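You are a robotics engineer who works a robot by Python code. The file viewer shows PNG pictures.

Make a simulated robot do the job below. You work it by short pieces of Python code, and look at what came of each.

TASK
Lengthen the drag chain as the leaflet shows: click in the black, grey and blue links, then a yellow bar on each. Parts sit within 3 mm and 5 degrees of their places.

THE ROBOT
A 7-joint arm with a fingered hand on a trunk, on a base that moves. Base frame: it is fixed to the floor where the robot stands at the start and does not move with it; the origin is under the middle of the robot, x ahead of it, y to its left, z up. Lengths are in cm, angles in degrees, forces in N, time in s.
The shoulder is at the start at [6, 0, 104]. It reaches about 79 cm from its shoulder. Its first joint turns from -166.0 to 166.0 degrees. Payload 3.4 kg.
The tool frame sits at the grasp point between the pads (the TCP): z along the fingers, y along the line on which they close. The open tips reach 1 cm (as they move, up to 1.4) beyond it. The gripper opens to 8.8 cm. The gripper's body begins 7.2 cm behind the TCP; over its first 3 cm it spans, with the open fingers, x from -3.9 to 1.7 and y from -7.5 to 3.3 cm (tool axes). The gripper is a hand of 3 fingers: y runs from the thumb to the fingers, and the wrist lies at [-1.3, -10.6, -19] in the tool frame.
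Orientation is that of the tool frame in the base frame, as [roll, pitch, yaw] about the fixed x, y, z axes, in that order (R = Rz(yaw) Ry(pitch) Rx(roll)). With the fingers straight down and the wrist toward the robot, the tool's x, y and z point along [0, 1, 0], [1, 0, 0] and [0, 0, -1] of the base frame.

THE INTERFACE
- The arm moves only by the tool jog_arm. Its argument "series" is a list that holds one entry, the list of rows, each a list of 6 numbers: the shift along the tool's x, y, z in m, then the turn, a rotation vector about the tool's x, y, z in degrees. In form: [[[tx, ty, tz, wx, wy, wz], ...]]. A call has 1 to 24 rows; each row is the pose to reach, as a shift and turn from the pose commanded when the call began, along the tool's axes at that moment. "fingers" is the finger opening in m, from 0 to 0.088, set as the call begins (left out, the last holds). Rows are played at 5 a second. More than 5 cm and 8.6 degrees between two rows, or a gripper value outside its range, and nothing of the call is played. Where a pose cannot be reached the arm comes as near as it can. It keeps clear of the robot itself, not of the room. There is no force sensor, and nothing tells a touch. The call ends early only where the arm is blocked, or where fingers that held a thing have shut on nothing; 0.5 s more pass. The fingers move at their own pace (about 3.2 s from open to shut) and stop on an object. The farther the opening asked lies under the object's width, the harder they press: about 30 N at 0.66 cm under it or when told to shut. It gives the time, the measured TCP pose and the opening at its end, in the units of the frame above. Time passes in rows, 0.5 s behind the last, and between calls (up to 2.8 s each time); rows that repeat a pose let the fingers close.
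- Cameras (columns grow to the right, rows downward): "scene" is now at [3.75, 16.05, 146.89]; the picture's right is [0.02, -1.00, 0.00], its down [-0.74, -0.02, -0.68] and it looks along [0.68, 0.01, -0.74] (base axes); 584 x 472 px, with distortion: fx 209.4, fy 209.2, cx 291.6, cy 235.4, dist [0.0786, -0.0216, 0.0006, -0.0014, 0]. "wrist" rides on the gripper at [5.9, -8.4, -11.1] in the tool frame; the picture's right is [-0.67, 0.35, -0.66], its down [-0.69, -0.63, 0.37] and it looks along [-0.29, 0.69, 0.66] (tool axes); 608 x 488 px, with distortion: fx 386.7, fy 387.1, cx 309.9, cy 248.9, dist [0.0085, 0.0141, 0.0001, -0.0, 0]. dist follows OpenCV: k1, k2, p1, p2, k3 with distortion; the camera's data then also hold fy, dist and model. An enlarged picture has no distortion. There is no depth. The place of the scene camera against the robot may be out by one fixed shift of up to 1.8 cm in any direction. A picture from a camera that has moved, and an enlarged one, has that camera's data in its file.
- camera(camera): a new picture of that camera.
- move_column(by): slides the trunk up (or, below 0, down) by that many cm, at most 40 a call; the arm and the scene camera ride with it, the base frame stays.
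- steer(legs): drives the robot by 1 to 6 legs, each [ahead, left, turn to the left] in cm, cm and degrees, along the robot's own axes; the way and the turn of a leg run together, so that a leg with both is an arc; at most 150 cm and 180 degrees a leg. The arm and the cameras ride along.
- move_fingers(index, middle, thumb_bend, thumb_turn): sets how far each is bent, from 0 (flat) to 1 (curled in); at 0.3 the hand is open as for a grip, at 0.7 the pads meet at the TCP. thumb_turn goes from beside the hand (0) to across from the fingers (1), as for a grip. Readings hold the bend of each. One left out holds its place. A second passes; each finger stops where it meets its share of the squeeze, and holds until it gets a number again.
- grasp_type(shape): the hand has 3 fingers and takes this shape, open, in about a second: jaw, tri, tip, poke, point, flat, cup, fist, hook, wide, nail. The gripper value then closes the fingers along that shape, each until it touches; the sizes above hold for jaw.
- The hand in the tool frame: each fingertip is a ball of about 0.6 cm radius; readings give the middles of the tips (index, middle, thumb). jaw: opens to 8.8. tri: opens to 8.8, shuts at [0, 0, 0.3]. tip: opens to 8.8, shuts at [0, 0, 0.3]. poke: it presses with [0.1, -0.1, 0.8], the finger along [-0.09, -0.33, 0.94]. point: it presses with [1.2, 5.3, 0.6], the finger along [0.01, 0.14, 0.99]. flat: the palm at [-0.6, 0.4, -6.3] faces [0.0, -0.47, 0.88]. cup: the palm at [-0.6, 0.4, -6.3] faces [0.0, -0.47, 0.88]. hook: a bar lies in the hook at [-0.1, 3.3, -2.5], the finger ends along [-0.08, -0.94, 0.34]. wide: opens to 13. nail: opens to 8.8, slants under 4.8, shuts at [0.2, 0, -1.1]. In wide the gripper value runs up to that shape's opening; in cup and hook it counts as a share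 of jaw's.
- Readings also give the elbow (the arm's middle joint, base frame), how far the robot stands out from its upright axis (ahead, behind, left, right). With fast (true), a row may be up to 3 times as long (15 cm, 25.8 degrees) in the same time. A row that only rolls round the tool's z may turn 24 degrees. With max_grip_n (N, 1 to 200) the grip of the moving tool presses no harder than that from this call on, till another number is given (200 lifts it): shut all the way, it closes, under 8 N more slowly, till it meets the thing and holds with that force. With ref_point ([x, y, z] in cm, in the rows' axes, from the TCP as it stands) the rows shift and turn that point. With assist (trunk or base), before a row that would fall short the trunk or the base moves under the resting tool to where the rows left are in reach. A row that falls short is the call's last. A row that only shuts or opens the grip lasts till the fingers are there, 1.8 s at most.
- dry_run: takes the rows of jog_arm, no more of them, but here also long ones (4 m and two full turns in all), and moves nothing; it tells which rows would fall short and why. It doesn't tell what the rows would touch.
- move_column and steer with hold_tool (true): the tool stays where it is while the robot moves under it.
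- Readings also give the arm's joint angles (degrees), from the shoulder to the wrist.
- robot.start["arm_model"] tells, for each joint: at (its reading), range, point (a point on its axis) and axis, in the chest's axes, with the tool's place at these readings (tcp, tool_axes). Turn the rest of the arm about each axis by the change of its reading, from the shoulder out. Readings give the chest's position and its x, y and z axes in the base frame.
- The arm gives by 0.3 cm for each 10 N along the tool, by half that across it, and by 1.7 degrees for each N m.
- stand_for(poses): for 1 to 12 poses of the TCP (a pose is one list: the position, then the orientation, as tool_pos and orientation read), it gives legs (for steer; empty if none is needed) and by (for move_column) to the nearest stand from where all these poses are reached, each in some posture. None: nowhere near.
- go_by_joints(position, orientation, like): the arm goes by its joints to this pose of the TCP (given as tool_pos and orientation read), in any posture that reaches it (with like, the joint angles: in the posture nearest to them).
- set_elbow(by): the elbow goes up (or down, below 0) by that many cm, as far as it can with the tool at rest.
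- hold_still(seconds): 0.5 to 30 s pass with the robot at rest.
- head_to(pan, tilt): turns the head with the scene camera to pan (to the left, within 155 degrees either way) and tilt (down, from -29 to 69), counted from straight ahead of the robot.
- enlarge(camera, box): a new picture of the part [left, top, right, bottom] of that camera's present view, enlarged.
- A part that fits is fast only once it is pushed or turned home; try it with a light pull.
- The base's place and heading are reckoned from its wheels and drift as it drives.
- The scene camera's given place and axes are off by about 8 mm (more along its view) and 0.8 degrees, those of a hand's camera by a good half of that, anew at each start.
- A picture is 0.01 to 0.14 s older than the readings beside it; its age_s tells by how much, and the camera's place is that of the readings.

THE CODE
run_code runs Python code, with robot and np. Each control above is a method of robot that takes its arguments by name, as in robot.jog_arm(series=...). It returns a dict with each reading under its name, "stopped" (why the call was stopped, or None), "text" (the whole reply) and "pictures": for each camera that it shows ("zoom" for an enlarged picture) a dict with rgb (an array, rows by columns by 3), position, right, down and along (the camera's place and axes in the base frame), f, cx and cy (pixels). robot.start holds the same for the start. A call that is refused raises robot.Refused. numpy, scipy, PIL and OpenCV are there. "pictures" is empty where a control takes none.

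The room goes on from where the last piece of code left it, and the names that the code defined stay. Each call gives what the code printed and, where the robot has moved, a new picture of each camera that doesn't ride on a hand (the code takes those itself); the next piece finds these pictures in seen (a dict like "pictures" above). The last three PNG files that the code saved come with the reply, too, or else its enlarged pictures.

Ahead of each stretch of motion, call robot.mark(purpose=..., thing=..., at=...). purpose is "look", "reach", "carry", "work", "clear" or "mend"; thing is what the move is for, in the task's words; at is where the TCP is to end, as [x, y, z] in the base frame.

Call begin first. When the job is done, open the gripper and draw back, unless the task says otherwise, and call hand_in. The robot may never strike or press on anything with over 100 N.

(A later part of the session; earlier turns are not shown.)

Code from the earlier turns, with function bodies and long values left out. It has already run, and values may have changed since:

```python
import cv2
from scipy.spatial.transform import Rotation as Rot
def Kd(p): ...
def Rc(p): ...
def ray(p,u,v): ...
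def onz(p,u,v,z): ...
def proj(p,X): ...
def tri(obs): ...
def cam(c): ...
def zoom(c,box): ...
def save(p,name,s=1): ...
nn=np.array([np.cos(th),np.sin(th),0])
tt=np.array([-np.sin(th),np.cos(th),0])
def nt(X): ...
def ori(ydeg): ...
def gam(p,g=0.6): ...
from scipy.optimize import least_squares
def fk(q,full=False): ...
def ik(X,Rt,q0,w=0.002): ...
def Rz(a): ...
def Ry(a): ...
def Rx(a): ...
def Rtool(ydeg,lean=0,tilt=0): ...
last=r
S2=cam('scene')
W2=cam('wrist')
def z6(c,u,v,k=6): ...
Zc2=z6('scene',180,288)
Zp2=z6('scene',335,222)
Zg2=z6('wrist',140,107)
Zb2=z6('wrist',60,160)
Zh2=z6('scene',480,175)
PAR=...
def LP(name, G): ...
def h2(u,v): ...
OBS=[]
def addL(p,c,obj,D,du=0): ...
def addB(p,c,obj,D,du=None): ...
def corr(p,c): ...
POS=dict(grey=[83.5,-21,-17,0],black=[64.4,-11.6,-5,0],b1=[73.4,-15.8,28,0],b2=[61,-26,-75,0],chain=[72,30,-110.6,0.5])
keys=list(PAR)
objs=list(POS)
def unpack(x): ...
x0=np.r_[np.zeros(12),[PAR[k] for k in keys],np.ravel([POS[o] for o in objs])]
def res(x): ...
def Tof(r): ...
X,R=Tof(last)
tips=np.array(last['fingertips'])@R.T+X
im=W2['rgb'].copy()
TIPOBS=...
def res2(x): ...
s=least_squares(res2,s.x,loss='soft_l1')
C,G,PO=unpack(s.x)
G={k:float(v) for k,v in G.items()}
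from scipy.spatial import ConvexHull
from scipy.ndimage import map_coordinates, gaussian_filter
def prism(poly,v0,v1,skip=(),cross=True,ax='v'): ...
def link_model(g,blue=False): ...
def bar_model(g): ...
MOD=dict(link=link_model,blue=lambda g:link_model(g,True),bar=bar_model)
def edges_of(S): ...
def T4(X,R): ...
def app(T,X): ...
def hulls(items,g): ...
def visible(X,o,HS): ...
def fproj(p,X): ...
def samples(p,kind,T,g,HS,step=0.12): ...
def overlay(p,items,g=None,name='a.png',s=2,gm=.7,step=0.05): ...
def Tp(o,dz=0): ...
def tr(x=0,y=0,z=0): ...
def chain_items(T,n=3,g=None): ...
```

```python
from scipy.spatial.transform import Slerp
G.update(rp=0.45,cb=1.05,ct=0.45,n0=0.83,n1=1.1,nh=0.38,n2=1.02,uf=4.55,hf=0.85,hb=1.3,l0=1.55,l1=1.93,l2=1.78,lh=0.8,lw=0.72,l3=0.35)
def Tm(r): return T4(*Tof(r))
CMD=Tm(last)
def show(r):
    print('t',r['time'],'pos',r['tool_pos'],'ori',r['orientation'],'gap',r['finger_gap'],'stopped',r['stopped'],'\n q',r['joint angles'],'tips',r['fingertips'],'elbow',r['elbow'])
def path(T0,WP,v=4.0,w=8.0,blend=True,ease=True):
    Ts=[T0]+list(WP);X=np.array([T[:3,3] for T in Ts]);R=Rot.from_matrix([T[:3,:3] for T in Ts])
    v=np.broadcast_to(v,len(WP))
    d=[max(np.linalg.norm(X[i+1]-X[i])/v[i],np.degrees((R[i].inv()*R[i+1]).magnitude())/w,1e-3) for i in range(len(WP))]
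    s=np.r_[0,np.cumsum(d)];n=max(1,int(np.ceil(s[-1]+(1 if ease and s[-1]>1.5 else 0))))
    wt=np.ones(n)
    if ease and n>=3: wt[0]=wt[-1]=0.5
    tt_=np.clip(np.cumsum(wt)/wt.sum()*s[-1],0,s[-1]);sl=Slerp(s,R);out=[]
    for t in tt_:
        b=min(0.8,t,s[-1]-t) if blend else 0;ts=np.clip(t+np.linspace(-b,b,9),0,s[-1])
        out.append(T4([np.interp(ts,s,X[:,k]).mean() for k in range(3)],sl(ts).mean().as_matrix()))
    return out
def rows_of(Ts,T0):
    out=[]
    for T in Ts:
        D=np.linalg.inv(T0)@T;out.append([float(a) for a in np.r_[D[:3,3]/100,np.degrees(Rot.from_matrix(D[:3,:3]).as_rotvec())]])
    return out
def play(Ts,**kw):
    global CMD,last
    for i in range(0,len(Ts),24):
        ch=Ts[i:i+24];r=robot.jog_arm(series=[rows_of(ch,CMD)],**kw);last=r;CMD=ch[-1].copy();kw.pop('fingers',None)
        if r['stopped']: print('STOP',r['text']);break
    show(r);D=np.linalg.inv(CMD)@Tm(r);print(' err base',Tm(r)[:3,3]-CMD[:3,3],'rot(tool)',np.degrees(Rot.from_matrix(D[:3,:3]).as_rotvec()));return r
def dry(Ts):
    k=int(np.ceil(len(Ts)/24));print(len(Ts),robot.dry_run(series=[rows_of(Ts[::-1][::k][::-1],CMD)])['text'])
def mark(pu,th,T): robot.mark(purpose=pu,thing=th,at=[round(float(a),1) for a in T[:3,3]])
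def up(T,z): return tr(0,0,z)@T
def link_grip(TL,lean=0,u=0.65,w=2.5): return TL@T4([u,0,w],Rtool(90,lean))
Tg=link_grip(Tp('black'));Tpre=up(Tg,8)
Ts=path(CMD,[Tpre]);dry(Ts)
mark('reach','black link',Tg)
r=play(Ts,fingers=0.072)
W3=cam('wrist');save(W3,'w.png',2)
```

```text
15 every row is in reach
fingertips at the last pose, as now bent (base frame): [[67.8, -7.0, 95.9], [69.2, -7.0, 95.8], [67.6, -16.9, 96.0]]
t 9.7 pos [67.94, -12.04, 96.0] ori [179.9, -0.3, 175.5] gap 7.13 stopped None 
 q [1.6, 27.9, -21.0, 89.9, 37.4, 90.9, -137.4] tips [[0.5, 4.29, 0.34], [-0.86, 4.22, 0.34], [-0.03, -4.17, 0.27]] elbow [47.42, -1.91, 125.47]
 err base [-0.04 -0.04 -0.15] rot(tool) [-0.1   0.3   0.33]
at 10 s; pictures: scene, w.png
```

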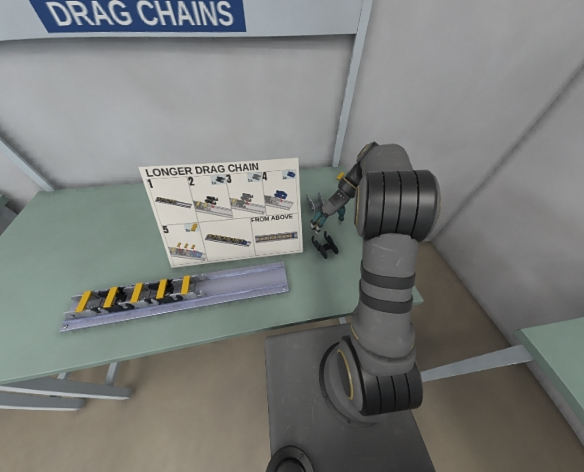

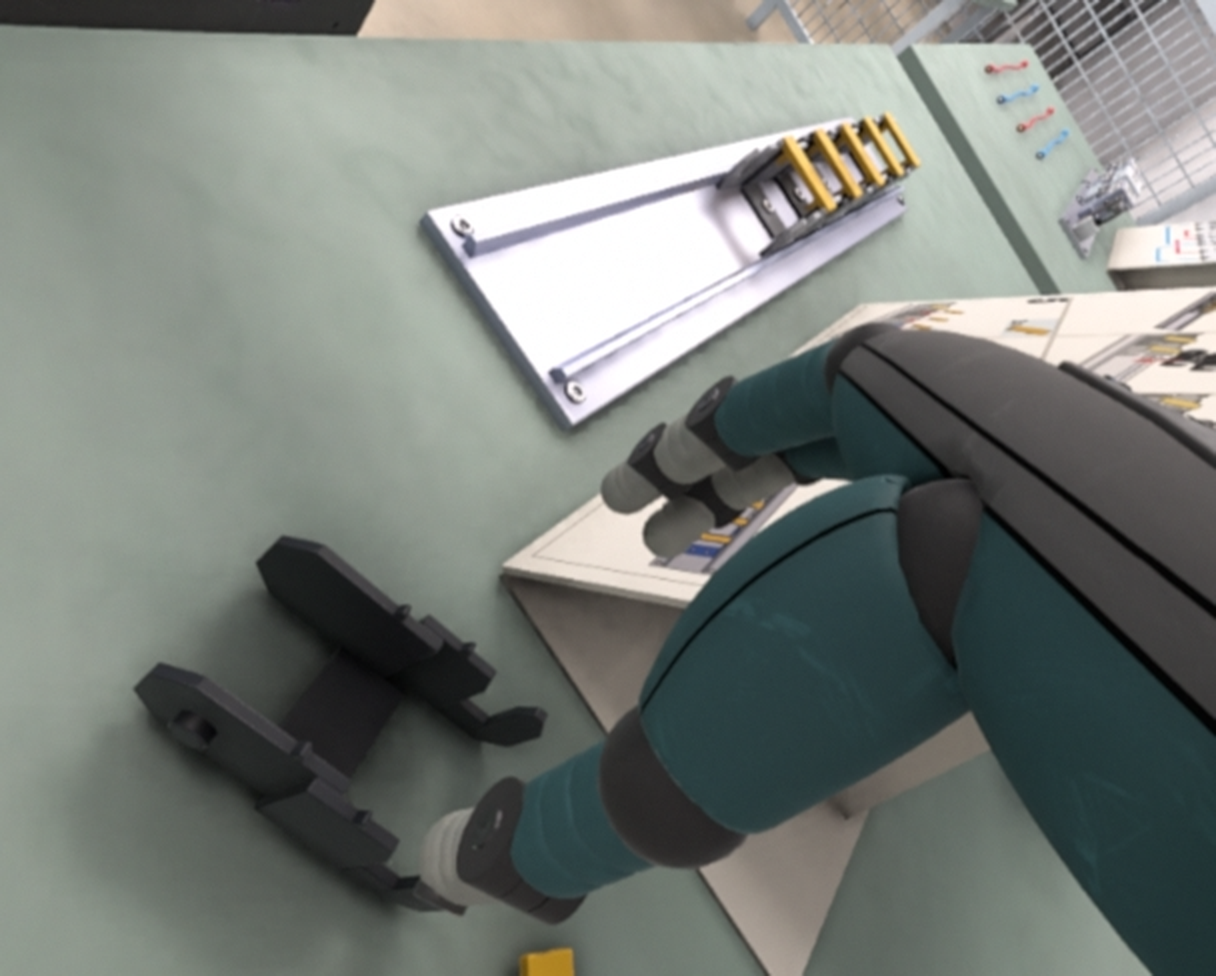

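```python
Zk3=z6('wrist',170,365,2.1);Zc3=z6('wrist',395,98,6);Zt3=z6('wrist',110,60,3);Zr3=z6('wrist',260,160,3.5);Zs3=z6('scene',328,228);r3=last
overlay(corr(Zk3,C['w']),[('link',Tp('black'))],name='a.png',gm=.55)
overlay(corr(Zc3,C['w']),chain_items(Tp('chain')),name='b.png',step=.1,gm=.8)
save(gam(Zt3,.5),'c.png',1.5)
```

```text
at 10 s; pictures: a.png, b.png, c.png
```

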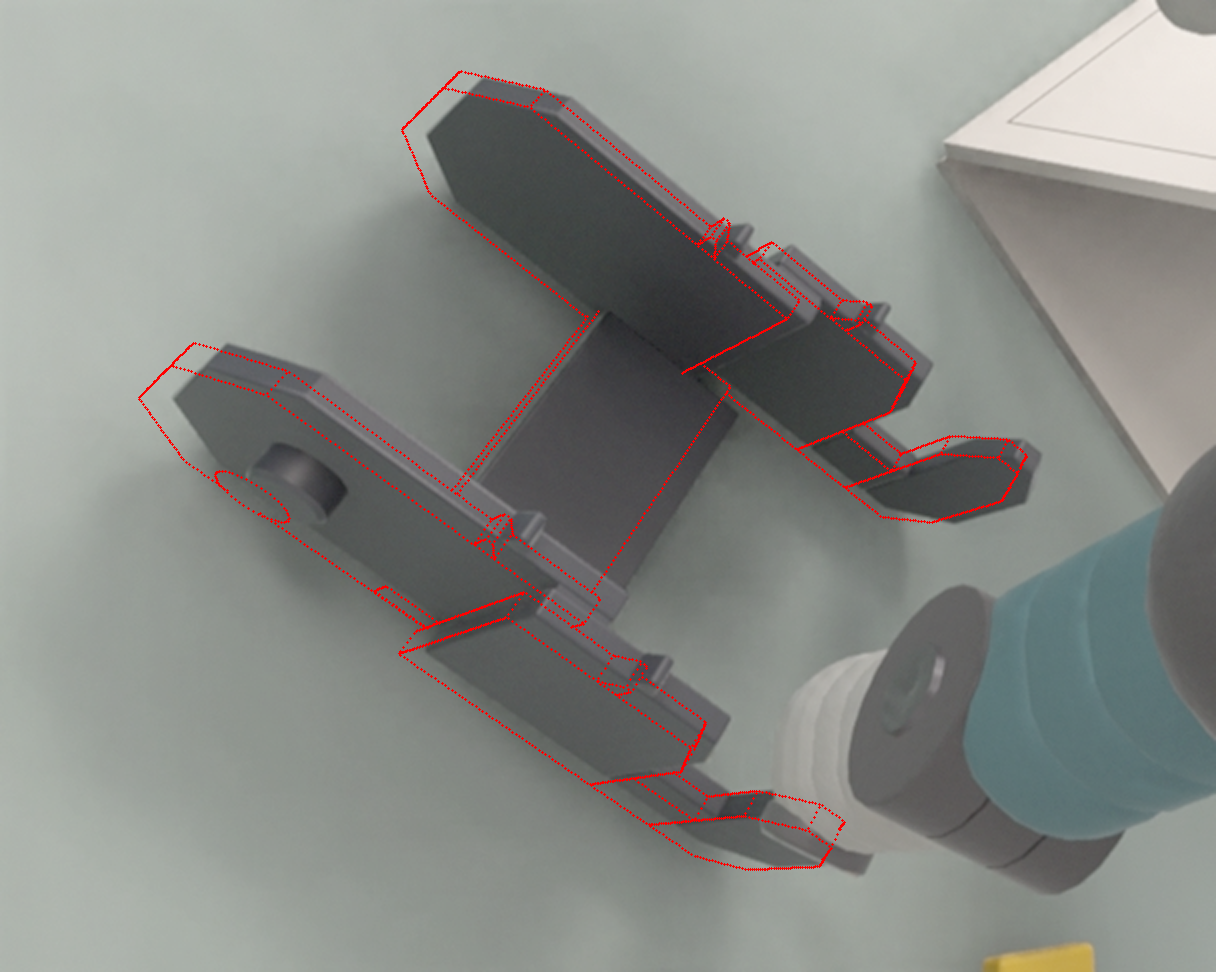

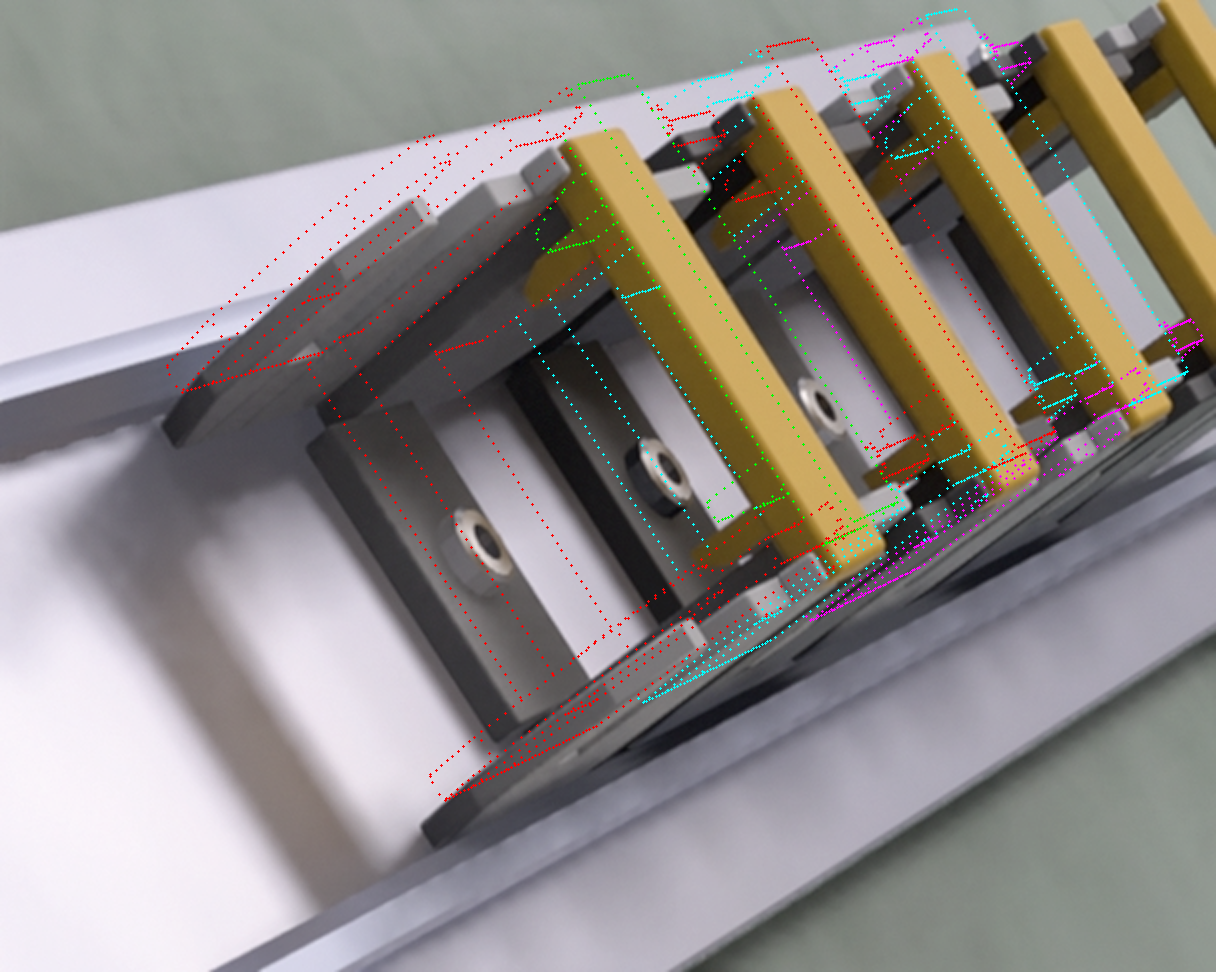

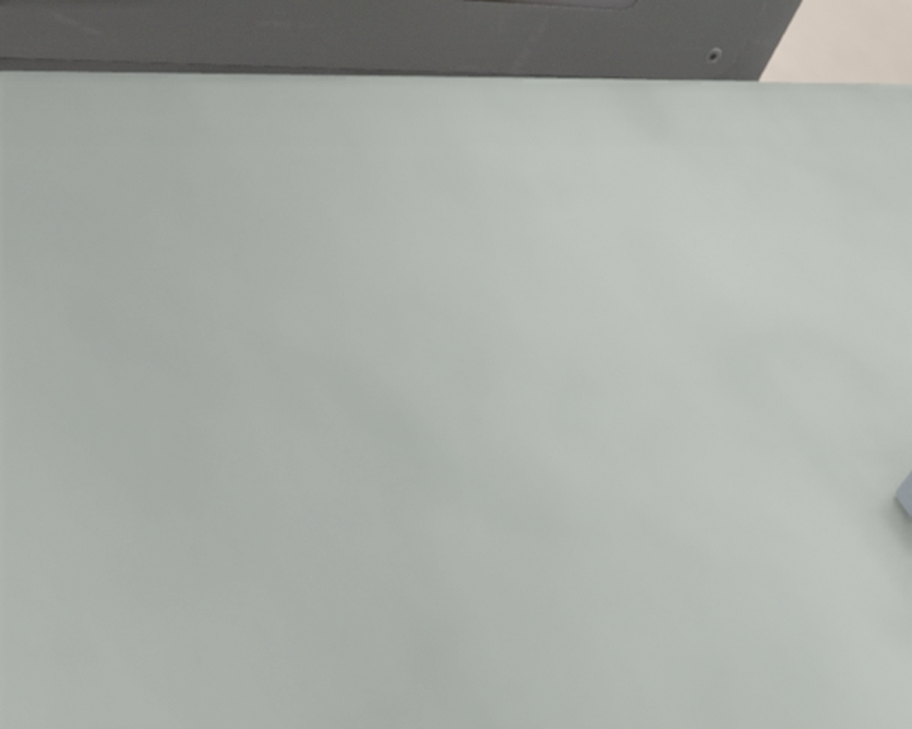

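```python
OBS=[o for i,o in enumerate(OBS) if i not in (40,41,42,43,55,56)]
addL(Zk3,'w','black',dict(cLo=(483,79),dLi=(427,135),aLo=(566,97),fLo=(792,245),gLo=(933,364),iLo=(1042,456),cRi=(226,344),dRo=(174,398),aRi=(321,373),jRo=(428,651),gRi=(730,719),bRi=(628,594),bLi=(808,321),fRo=(535,615)))
addL(Zc3,'w','chain',dict(iRo=(403,203),iRi=(417,226),iLi=(677,626),iLo=(692,651),gRo=(484,183),gRi=(498,206)))
addB(Zc3,'w','chain',{(1,-1,1):(567,138),(-1,-1,1):(622,127),(-1,1,1):(886,552),(1,1,1):(838,576)},0)
addB(Zc3,'w','chain',{(1,-1,1):(756,95),(-1,-1,1):(801,86),(-1,1,1):(1041,474),(1,1,1):(1003,493)},-1)
X,R=Tof(r3);tips3=np.array(r3['fingertips'])@R.T+X
TIPOBS+=[(W3,'w',tips3[0],h2(626,489),1.5),(W3,'w',tips3[1],h2(668,533),1.5)]
def res3(x):
    C,G,P=unpack(x[:-12]);out=[];cache={};ex={tuple(W2['position']):x[-12:-6],tuple(W3['position']):x[-6:]}
    for p,c,o,fn,uv in OBS:
        if id(p) not in cache: cache[id(p)]=corr(p,C[c]+ex.get(tuple(p['position']),0))
        X=Rz(P[o][2])@fn(G)+[P[o][0],P[o][1],G['zt']+P[o][3]]
        out+=list((fproj(cache[id(p)],X[None])[0]-uv)/0.8)
    out+=list(x[:12]/np.array([1,1,1,.6,.6,.6,.35,.35,.35,.35,.35,.35]))
    out+=list((x[:-12]-x0)[12:12+len(keys)]/np.array([0.5]*(len(keys)-1)+[3]))
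    out+=[P[o][3]/0.003 for o in objs if o!='chain']+[(P['chain'][3]-.5)/.3]
    out+=list(x[-12:]/np.tile([.04]*3+[.1]*3,2))
    return np.r_[out,np.ravel([(proj(corr(p,C[c]),X)[0]-uv)/sg for p,c,X,uv,sg in TIPOBS])]
s3=least_squares(res3,np.r_[s.x,np.zeros(12)],loss='soft_l1');C,G1,PO=unpack(s3.x[:-12])
print(C,{k:round(float(v),2) for k,v in G1.items()},PO,np.abs(s3.fun[:2*len(OBS)]).mean(),s3.fun[-16:],s3.x[-12:])
for k in G1:
    if k not in 'rp cb ct n0 n1 nh n2 uf hf hb l0 l1 l2 lh lw l3'.split(): G[k]=float(G1[k])
overlay(corr(Zk3,C['w']+s3.x[-6:]),[('link',Tp('black'))],name='a.png',gm=.55)
overlay(corr(Zc3,C['w']+s3.x[-6:]),chain_items(Tp('chain')),name='b.png',step=.1,gm=.8)
```

```text
{'s': array([-0.48,  0.83,  0.9 ,  0.88, -0.2 , -0.8 ]), 'w': array([ 0.67,  0.02,  0.17, -0.29, -0.27,  0.73])} {'P': 6.03, 'H': 3.52, 'vi0': 1.98, 'vi1': 2.29, 'vo0': 2.38, 'vo1': 2.68, 'ue': 4.59, 'c': 0.86, 'hc': 0.98, 'ui': 0.37, 'uo': -0.36, 's': 0.47, 's2': 0.85, 'hs': 0.9, 'hb': 1.26, 'ut': 4.24, 'uf': 4.7, 'hf': 0.79, 'vp': 2.65, 'rp': 0.4, 'cb': 0.9, 'ct': 0.3, 'n0': 0.8, 'n1': 1.1, 'nh': 0.25, 'bl': 2.69, 'bw': 0.79, 'bt': 0.47, 'lh': 0.69, 'l0': 1.5, 'l1': 1.85, 'l2': 1.7, 'lw': 0.7, 'zt': 85.29} {'grey': array([ 86.83, -21.13, -16.2 ,   0.  ]), 'black': array([ 67.58, -11.84,  -4.33,  -0.  ]), 'b1': array([ 77.52, -16.6 ,  28.83,   0.  ]), 'b2': array([ 64.51, -27.18, -74.4 ,  -0.  ]), 'chain': array([  74.25,   31.42, -110.22,    0.78])} 0.7598830932860935 [ 1.33 -0.02  0.43 -0.68  1.49 -2.16  1.35  0.01 -0.75 -0.12  1.1   0.05 -4.44  1.59 -5.57  0.75] [ 0.01  0.   -0.01  0.04  0.07  0.05 -0.01 -0.01 -0.   -0.05 -0.08 -0.02]
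at 10 s; pictures: a.png, b.png
```

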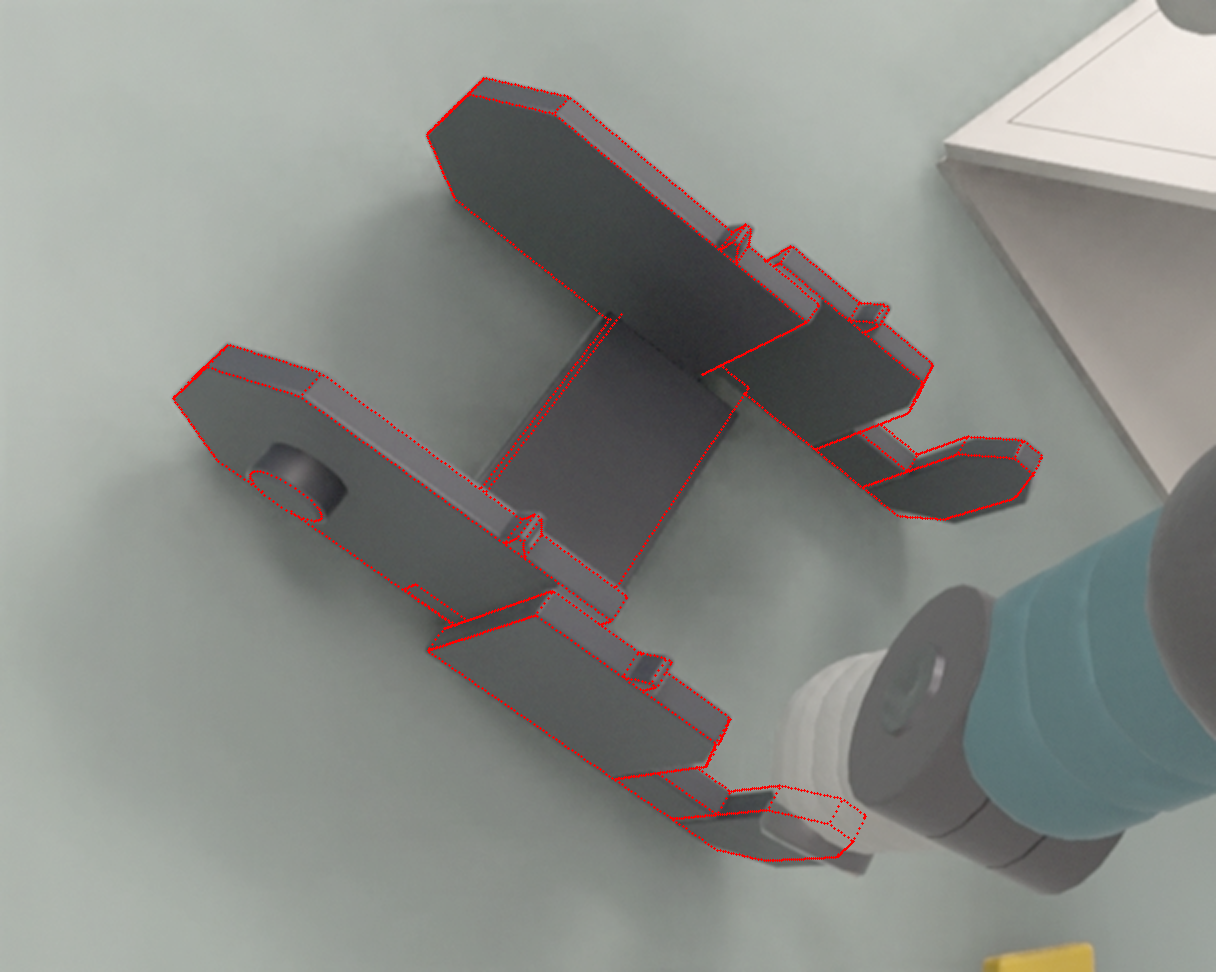

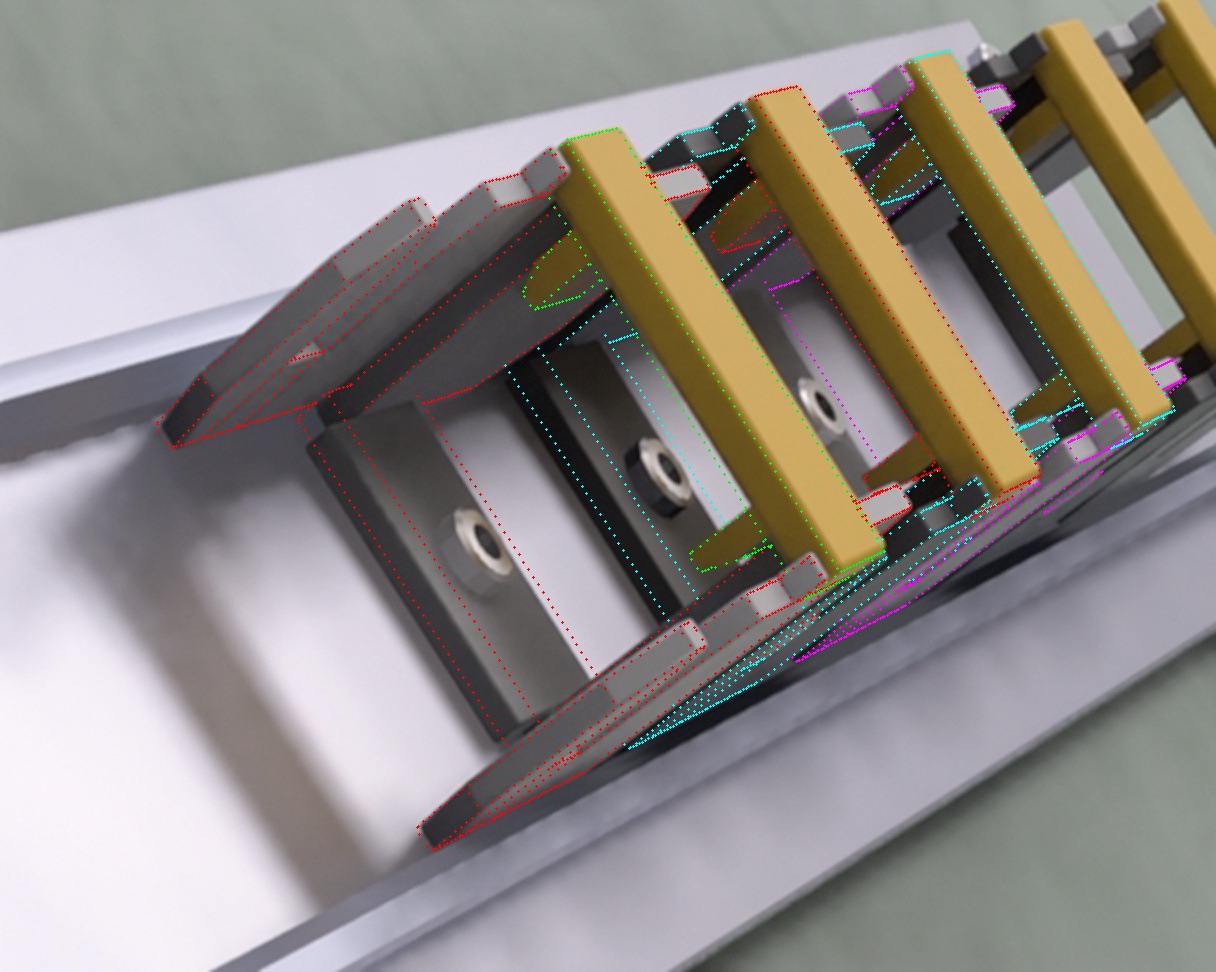

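```python
G.update(uf=4.62,hf=0.85,cb=1.1,ct=0.35,rp=0.45)
Tg=link_grip(Tp('black'),u=0.7,w=2.6)
mark('reach','black link',Tg)
r=play(path(CMD,[Tg],v=2.5))
Zk4=z6('wrist',255,290,1.7);r4=last
overlay(corr(Zk4,C['w']),[('link',Tp('black'))],name='a.png',gm=.55)
```

```text
t 11.0 pos [68.44, -11.91, 87.84] ori [179.9, -0.3, 175.7] gap 7.13 stopped None 
 q [1.7, 37.2, -20.4, 92.8, 41.1, 81.7, -144.4] tips [[0.5, 4.29, 0.34], [-0.86, 4.22, 0.34], [-0.03, -4.17, 0.27]] elbow [50.61, -3.05, 123.07]
 err base [ 0.17 -0.02 -0.05] rot(tool) [-0.1   0.3  -0.03]
at 11 s; pictures: scene, a.png
```

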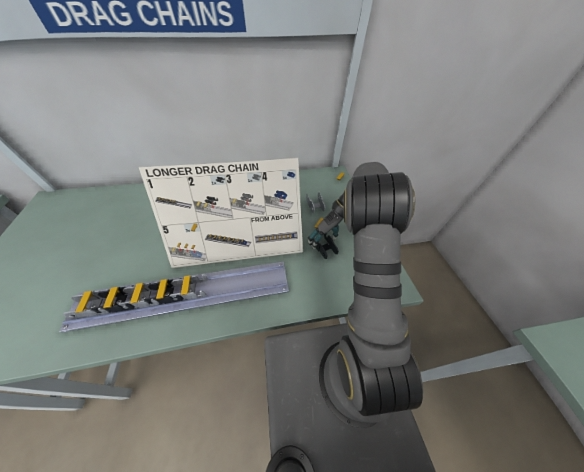

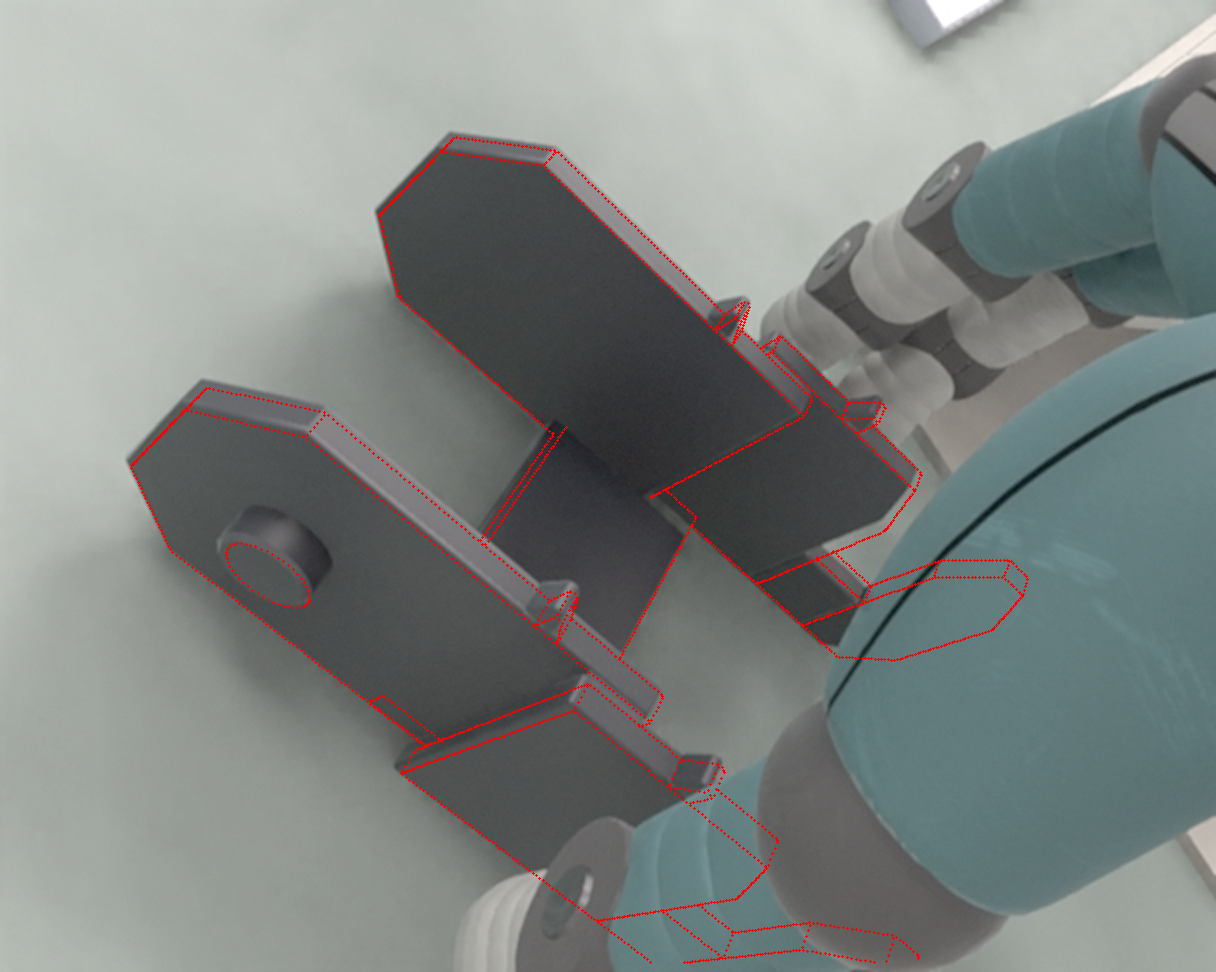

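```python
def gradimg(p,sig=0.8):
    if '_g' not in p: p['_g']=np.stack([gaussian_filter(255*(p['rgb'][...,k]/255.)**.6,sig) for k in range(3)])
    return p['_g']
def match(p,uv,nv,R,thr=1.2):
    I=gradimg(p);ts=np.arange(-R-1,R+1.01,.5);tv=np.c_[nv[:,1],-nv[:,0]];prof=0
    for o in (-1.5,0,1.5):
        P=uv[:,None]+ts[None,:,None]*nv[:,None]+o*tv[:,None]
        prof=prof+np.stack([map_coordinates(I[k],[P[...,1],P[...,0]],order=1,mode='nearest') for k in range(3)])/3
    g=np.sqrt(((prof[...,2:]-prof[...,:-2])**2).mean(0));t=ts[1:-1]
    pk=(g[:,1:-1]>=g[:,:-2])&(g[:,1:-1]>g[:,2:])&(g[:,1:-1]>thr)
    sc=np.where(pk,np.sqrt(g[:,1:-1])*np.exp(-.5*(t[1:-1]/(0.6*R))**2),0);k=sc.argmax(1)+1;i=np.arange(len(uv))
    a,b,c=g[i,k-1],g[i,k],g[i,k+1];d=t[k]+.5*.5*(a-c)/(a-2*b+c-1e-9)
    return d,sc.max(1)>0,b
def dT(x): return T4(x[:3],Rot.from_rotvec(np.radians(x[3:])).as_matrix())
def fit(ps,parts,T,others=(),prior=(1,1,1,10,10,10),Rs=(12,8,5,3,2,2),quiet=False,step=.1):
    # parts: [(kind, T relative to the fitted frame)], ps: corrected pictures
    x=np.zeros(6);prior=np.array(prior,float)
    for R in Rs:
        Tc=T@dT(x);HS=hulls([(k,Tc@A) for k,A in parts]+list(others),G);M=[]
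        for p in ps:
            for k,A in parts:
                ii,ff,uv,nv,Xl=samples(p,k,Tc@A,G,HS,step)
                if len(uv)==0: continue
                d,ok,b=match(p,uv,nv,R);M.append((p,app(A,Xl[ok]),uv[ok]+d[ok,None]*nv[ok],nv[ok],np.clip(b[ok]/6,.3,1),len(uv)))
        def f(x):
            Tc=T@dT(x);return np.concatenate([((fproj(p,app(Tc,X))-uv)*nv).sum(1)*w for p,X,uv,nv,w,_ in M if len(X)])
        sc=max(.6,R/4)
        def ff_(x):
            e=f(x);return np.r_[np.sign(e)*np.sqrt(np.log1p((e/sc)**2)),3*x/prior]
        s=least_squares(ff_,x);x=s.x
    e=f(x);cov=np.linalg.inv(s.jac.T@s.jac)
    if not quiet: print('fit d',x,'n',len(e),'/',sum(m[5] for m in M),'med',round(float(np.median(np.abs(e))),2),'sd',np.sqrt(np.diag(cov))*3)
    return T@dT(x)
def pr(n,T): print(n,T[:3,3],Rot.from_matrix(T[:3,:3]).as_euler('xyz',degrees=True))
def handmask(p):
    a=p['rgb'].astype(int);m=((a[...,2]-a[...,0]>18)&(a[...,1]-a[...,0]>15)&(abs(a[...,2]-a[...,1])<0.2*a[...,1]+3)).astype(np.uint8)
    m=cv2.morphologyEx(m,cv2.MORPH_OPEN,np.ones((5,5),np.uint8))
    return cv2.dilate(m,np.ones((11,11),np.uint8))>0
def wz(u=255,v=290,k=1.7):
    p=corr(z6('wrist',u,v,k),C['w']);p['mask']=handmask(p);p['tool']=Tm(last);return p
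I4=np.eye(4);inv=np.linalg.inv
G['rp']=0.5
p=corr(Zk4,C['w']);p['mask']=handmask(p)
T=fit([p],[('link',I4)],Tp('black'));pr('before',T)
r=play([CMD,CMD,CMD],fingers=0.04)
p5=wz();T=fit([p5],[('link',I4)],T,Rs=(20,12,8,5,3,2,2));pr('after',T);HL=inv(Tm(last))@T;pr('in hand',HL)
overlay(p5,[('link',T)],gm=.55)
```

```text
fit d [-0.09 -0.01  0.01 -0.51  0.24 -0.02] n 781 / 902 med 0.38 sd [0.01 0.01 0.01 0.08 0.14 0.07]
before [ 67.49 -11.84  85.29] [-0.51  0.24 -4.35]
t 12.8 pos [68.46, -11.92, 87.86] ori [179.9, -0.3, 175.7] gap 4.38 stopped None 
 q [1.7, 37.2, -20.4, 92.8, 41.1, 81.7, -144.4] tips [[0.5, 2.98, 0.34], [-1.05, 3.07, 0.35], [0.06, -3.06, 0.24]] elbow [50.77, -3.06, 123.01]
 err base [ 0.19 -0.03 -0.03] rot(tool) [-0.1   0.3  -0.03]
fit d [ 0.01 -0.02  0.02  0.01 -0.23 -0.85] n 795 / 930 med 0.4 sd [0.01 0.01 0.01 0.08 0.14 0.07]
after [ 67.5  -11.87  85.31] [-0.5  -0.   -5.19]
in hand [ 0.95 -0.03  2.55] [ 179.4     0.3  -179.11]
at 13 s; pictures: scene, a.png
```

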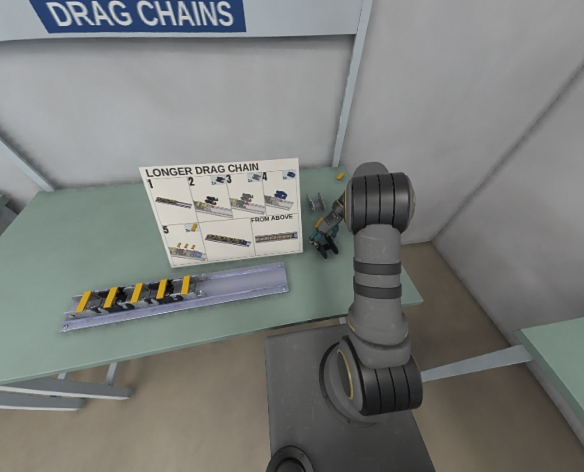

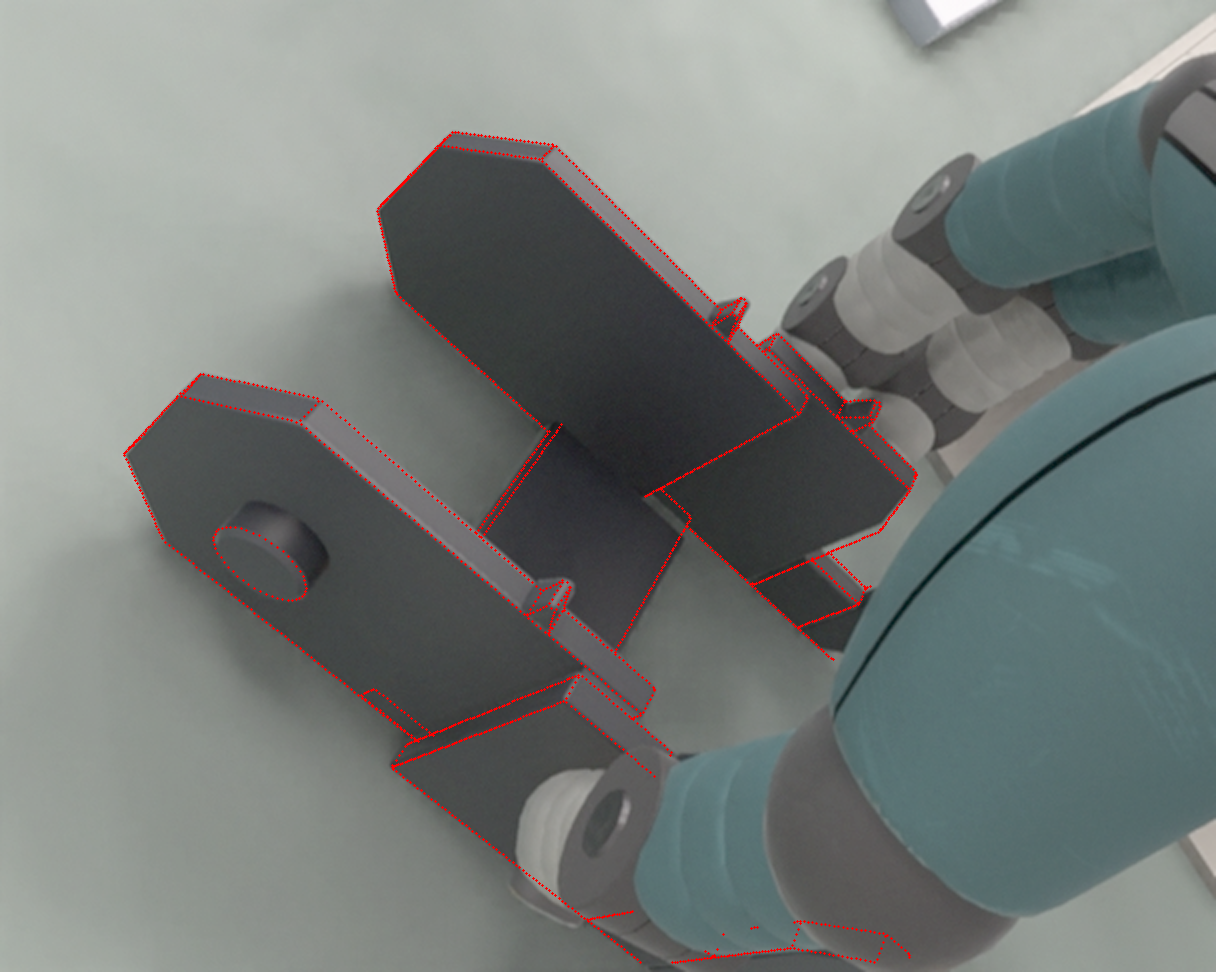

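```python
def ntz(n,t,z): return n*nn+t*tt+np.array([0,0,z])
def mixR(A,B,f): return Slerp([0,1],Rot.from_matrix([A[:3,:3],B[:3,:3]]))(f).as_matrix()
TC=Tp('chain');TL1=TC@tr(G['P'])
Tpl=TL1@inv(HL);Tpre=up(Tpl,4.3)
A=up(CMD,3.5);B=T4(ntz(60,18,94),mixR(CMD,Tpre,0.22));B2=T4(ntz(58.5,40,94),mixR(CMD,Tpre,0.8))
Ts=path(CMD,[A,B,B2,Tpre],v=[2.5,4,4,3]);dry(Ts)
print([nt(T[:3,3]).round(1).tolist() for T in Ts])
```

```text
16 every row is in reach
fingertips at the last pose, as now bent (base frame): [[74.9, 24.4, 92.6], [74.5, 22.9, 92.6], [68.9, 25.9, 92.6]]
[[68.1, 12.9, 89.1], [67.4, 13.4, 91.2], [65.1, 14.8, 92.3], [62.4, 16.5, 93.2], [60.4, 18.6, 93.9], [59.8, 21.3, 94.0], [59.6, 24.1, 94.0], [59.4, 27.0, 94.0], [59.2, 29.8, 94.0], [59.0, 32.6, 94.0], [58.8, 35.5, 94.0], [58.6, 38.3, 94.0], [58.5, 41.2, 93.8], [58.5, 44.1, 93.5], [58.5, 47.1, 93.1], [58.5, 48.5, 92.9]]
at 13 s; pictures: scene
```

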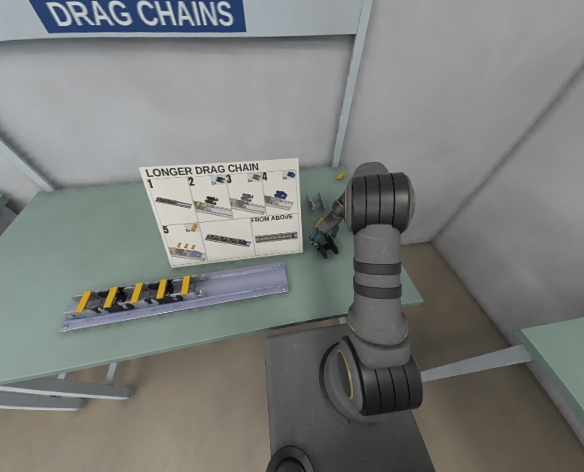

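```python
Sc=corr(S2,C['s']);print(nt(onz(Sc,303,252,85.3)),nt(onz(Sc,171.5,267,85.3)),nt(onz(Sc,423,300,85.3)))
mark('carry','black link',Tpl)
r=play(Ts)
p6=wz(215,290,1.5)
TL=fit([p6],[('link',I4)],Tm(last)@HL,others=chain_items(TC,2));pr('in hand',inv(Tm(last))@TL)
TC6=fit([p6],chain_items(I4,2),TC,others=[('link',TL)]);pr('chain',TC6);pr('prev',TC)
pr('link rel. its place',inv(TC6@tr(G['P']))@TL)
overlay(p6,[('link',TL)]+chain_items(TC6,2),gm=.6,step=.08)
```

```text
[66.88 20.35 85.3 ] [68.1  62.79 85.3 ] [ 45.21 -10.36  85.3 ]
STOP time: 15.6
tool_pos: [65.05, 3.93, 93.9]
orientation: [179.7, 0.0, 128.6]
finger_gap: 3.82
shape: jaw
bend: [0.52, 0.52, 0.53, 1.0]
fingertips: [[0.53, 2.6, 0.41], [-0.92, 2.52, 0.23], [0.01, -2.75, 0.31]]
joint angles: [-38.2, -12.3, -36.0, 139.9, 42.3, 36.6, -89.4]
elbow: [31.99, 2.21, 130.13]
joints allow a turn about the tool's z of: [20.0, -180.0]
trunk travel left (down, up): [-51.3, 7.7]
robot x, y, heading: [28.56, 6.9, -20.8]
stands out: [39.4, 27.3, 25.1, 28.0]
chest position: [28.47, 7.1, 103.91]
chest axes: [[0.9348, -0.3551, 0.0006], [0.3551, 0.9348, -0.0005], [-0.0004, 0.0007, 1.0]]
head pan, tilt: [-10.0, 52.0]
stopped in row 8: the held thing left the tool; the commanded pose is now the measured one
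t 15.6 pos [65.05, 3.93, 93.9] ori [179.7, 0.0, 128.6] gap 3.82 stopped stopped in row 8: the held thing left the tool; the commanded pose is now the measured one 
 q [-38.2, -12.3, -36.0, 139.9, 42.3, 36.6, -89.4] tips [[0.53, 2.6, 0.41], [-0.92, 2.52, 0.23], [0.01, -2.75, 0.31]] elbow [31.99, 2.21, 130.13]
 err base [ -6.8  -20.92   0.99] rot(tool) [  0.42   0.19 -57.92]
fit d [ 0.02  0.14 -0.25  0.43  0.76 -0.82] n 362 / 1004 med 0.48 sd [0.02 0.02 0.03 0.24 0.3  0.17]
in hand [0.92 0.11 2.81] [ 179.84   -0.45 -178.28]
Traceback (most recent call last):
  File "code22", line 7, in <module>
    TC6=fit([p6],chain_items(I4,2),TC,others=[('link',TL)]);pr('chain',TC6);pr('prev',TC)
  File "code20", line 31, in fit
    s=least_squares(ff_,x);x=s.x
  File "code20", line 30, in ff_
    e=f(x);return np.r_[np.sign(e)*np.sqrt(np.log1p((e/sc)**2)),3*x/prior]
  File "code20", line 27, in f
    Tc=T@dT(x);return np.concatenate([((fproj(p,app(Tc,X))-uv)*nv).sum(1)*w for p,X,uv,nv,w,_ in M if len(X)])
                      ~~~~~~~~~~~~~~^^^^^^^^^^^^^^^^^^^^^^^^^^^^^^^^^^^^^^^^^^^^^^^^^^^^^^^^^^^^^^^^^^^^^^^^^^
ValueError: need at least one array to concatenate
at 16 s; pictures: scene, 075_zoom.png
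```

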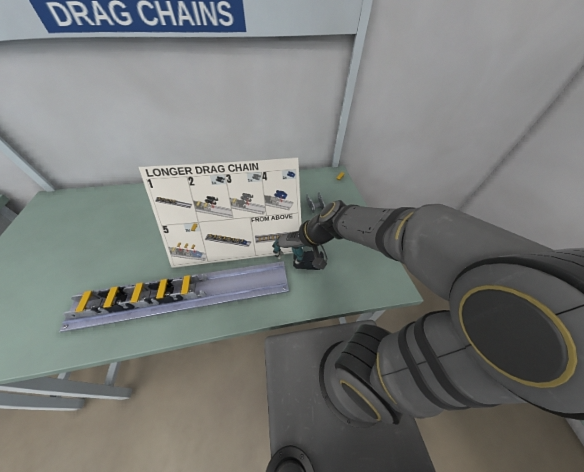

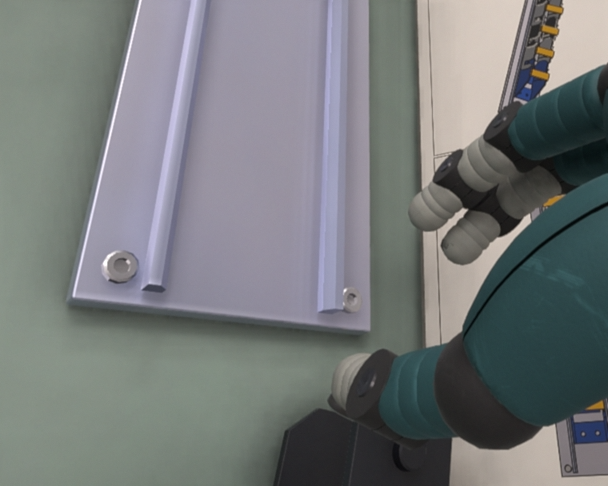

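```python
CMD=Tm(last)
W7=cam('wrist');save(gam(W7,.7),'w.png',2)
Z7=z6('wrist',250,420,2.5);save(gam(Z7,.55),'a.png',2)
Zs7=z6('scene',305,262);save(gam(Zs7,.6),'b.png',2)
```

```text
at 16 s; pictures: w.png, a.png, b.png
```

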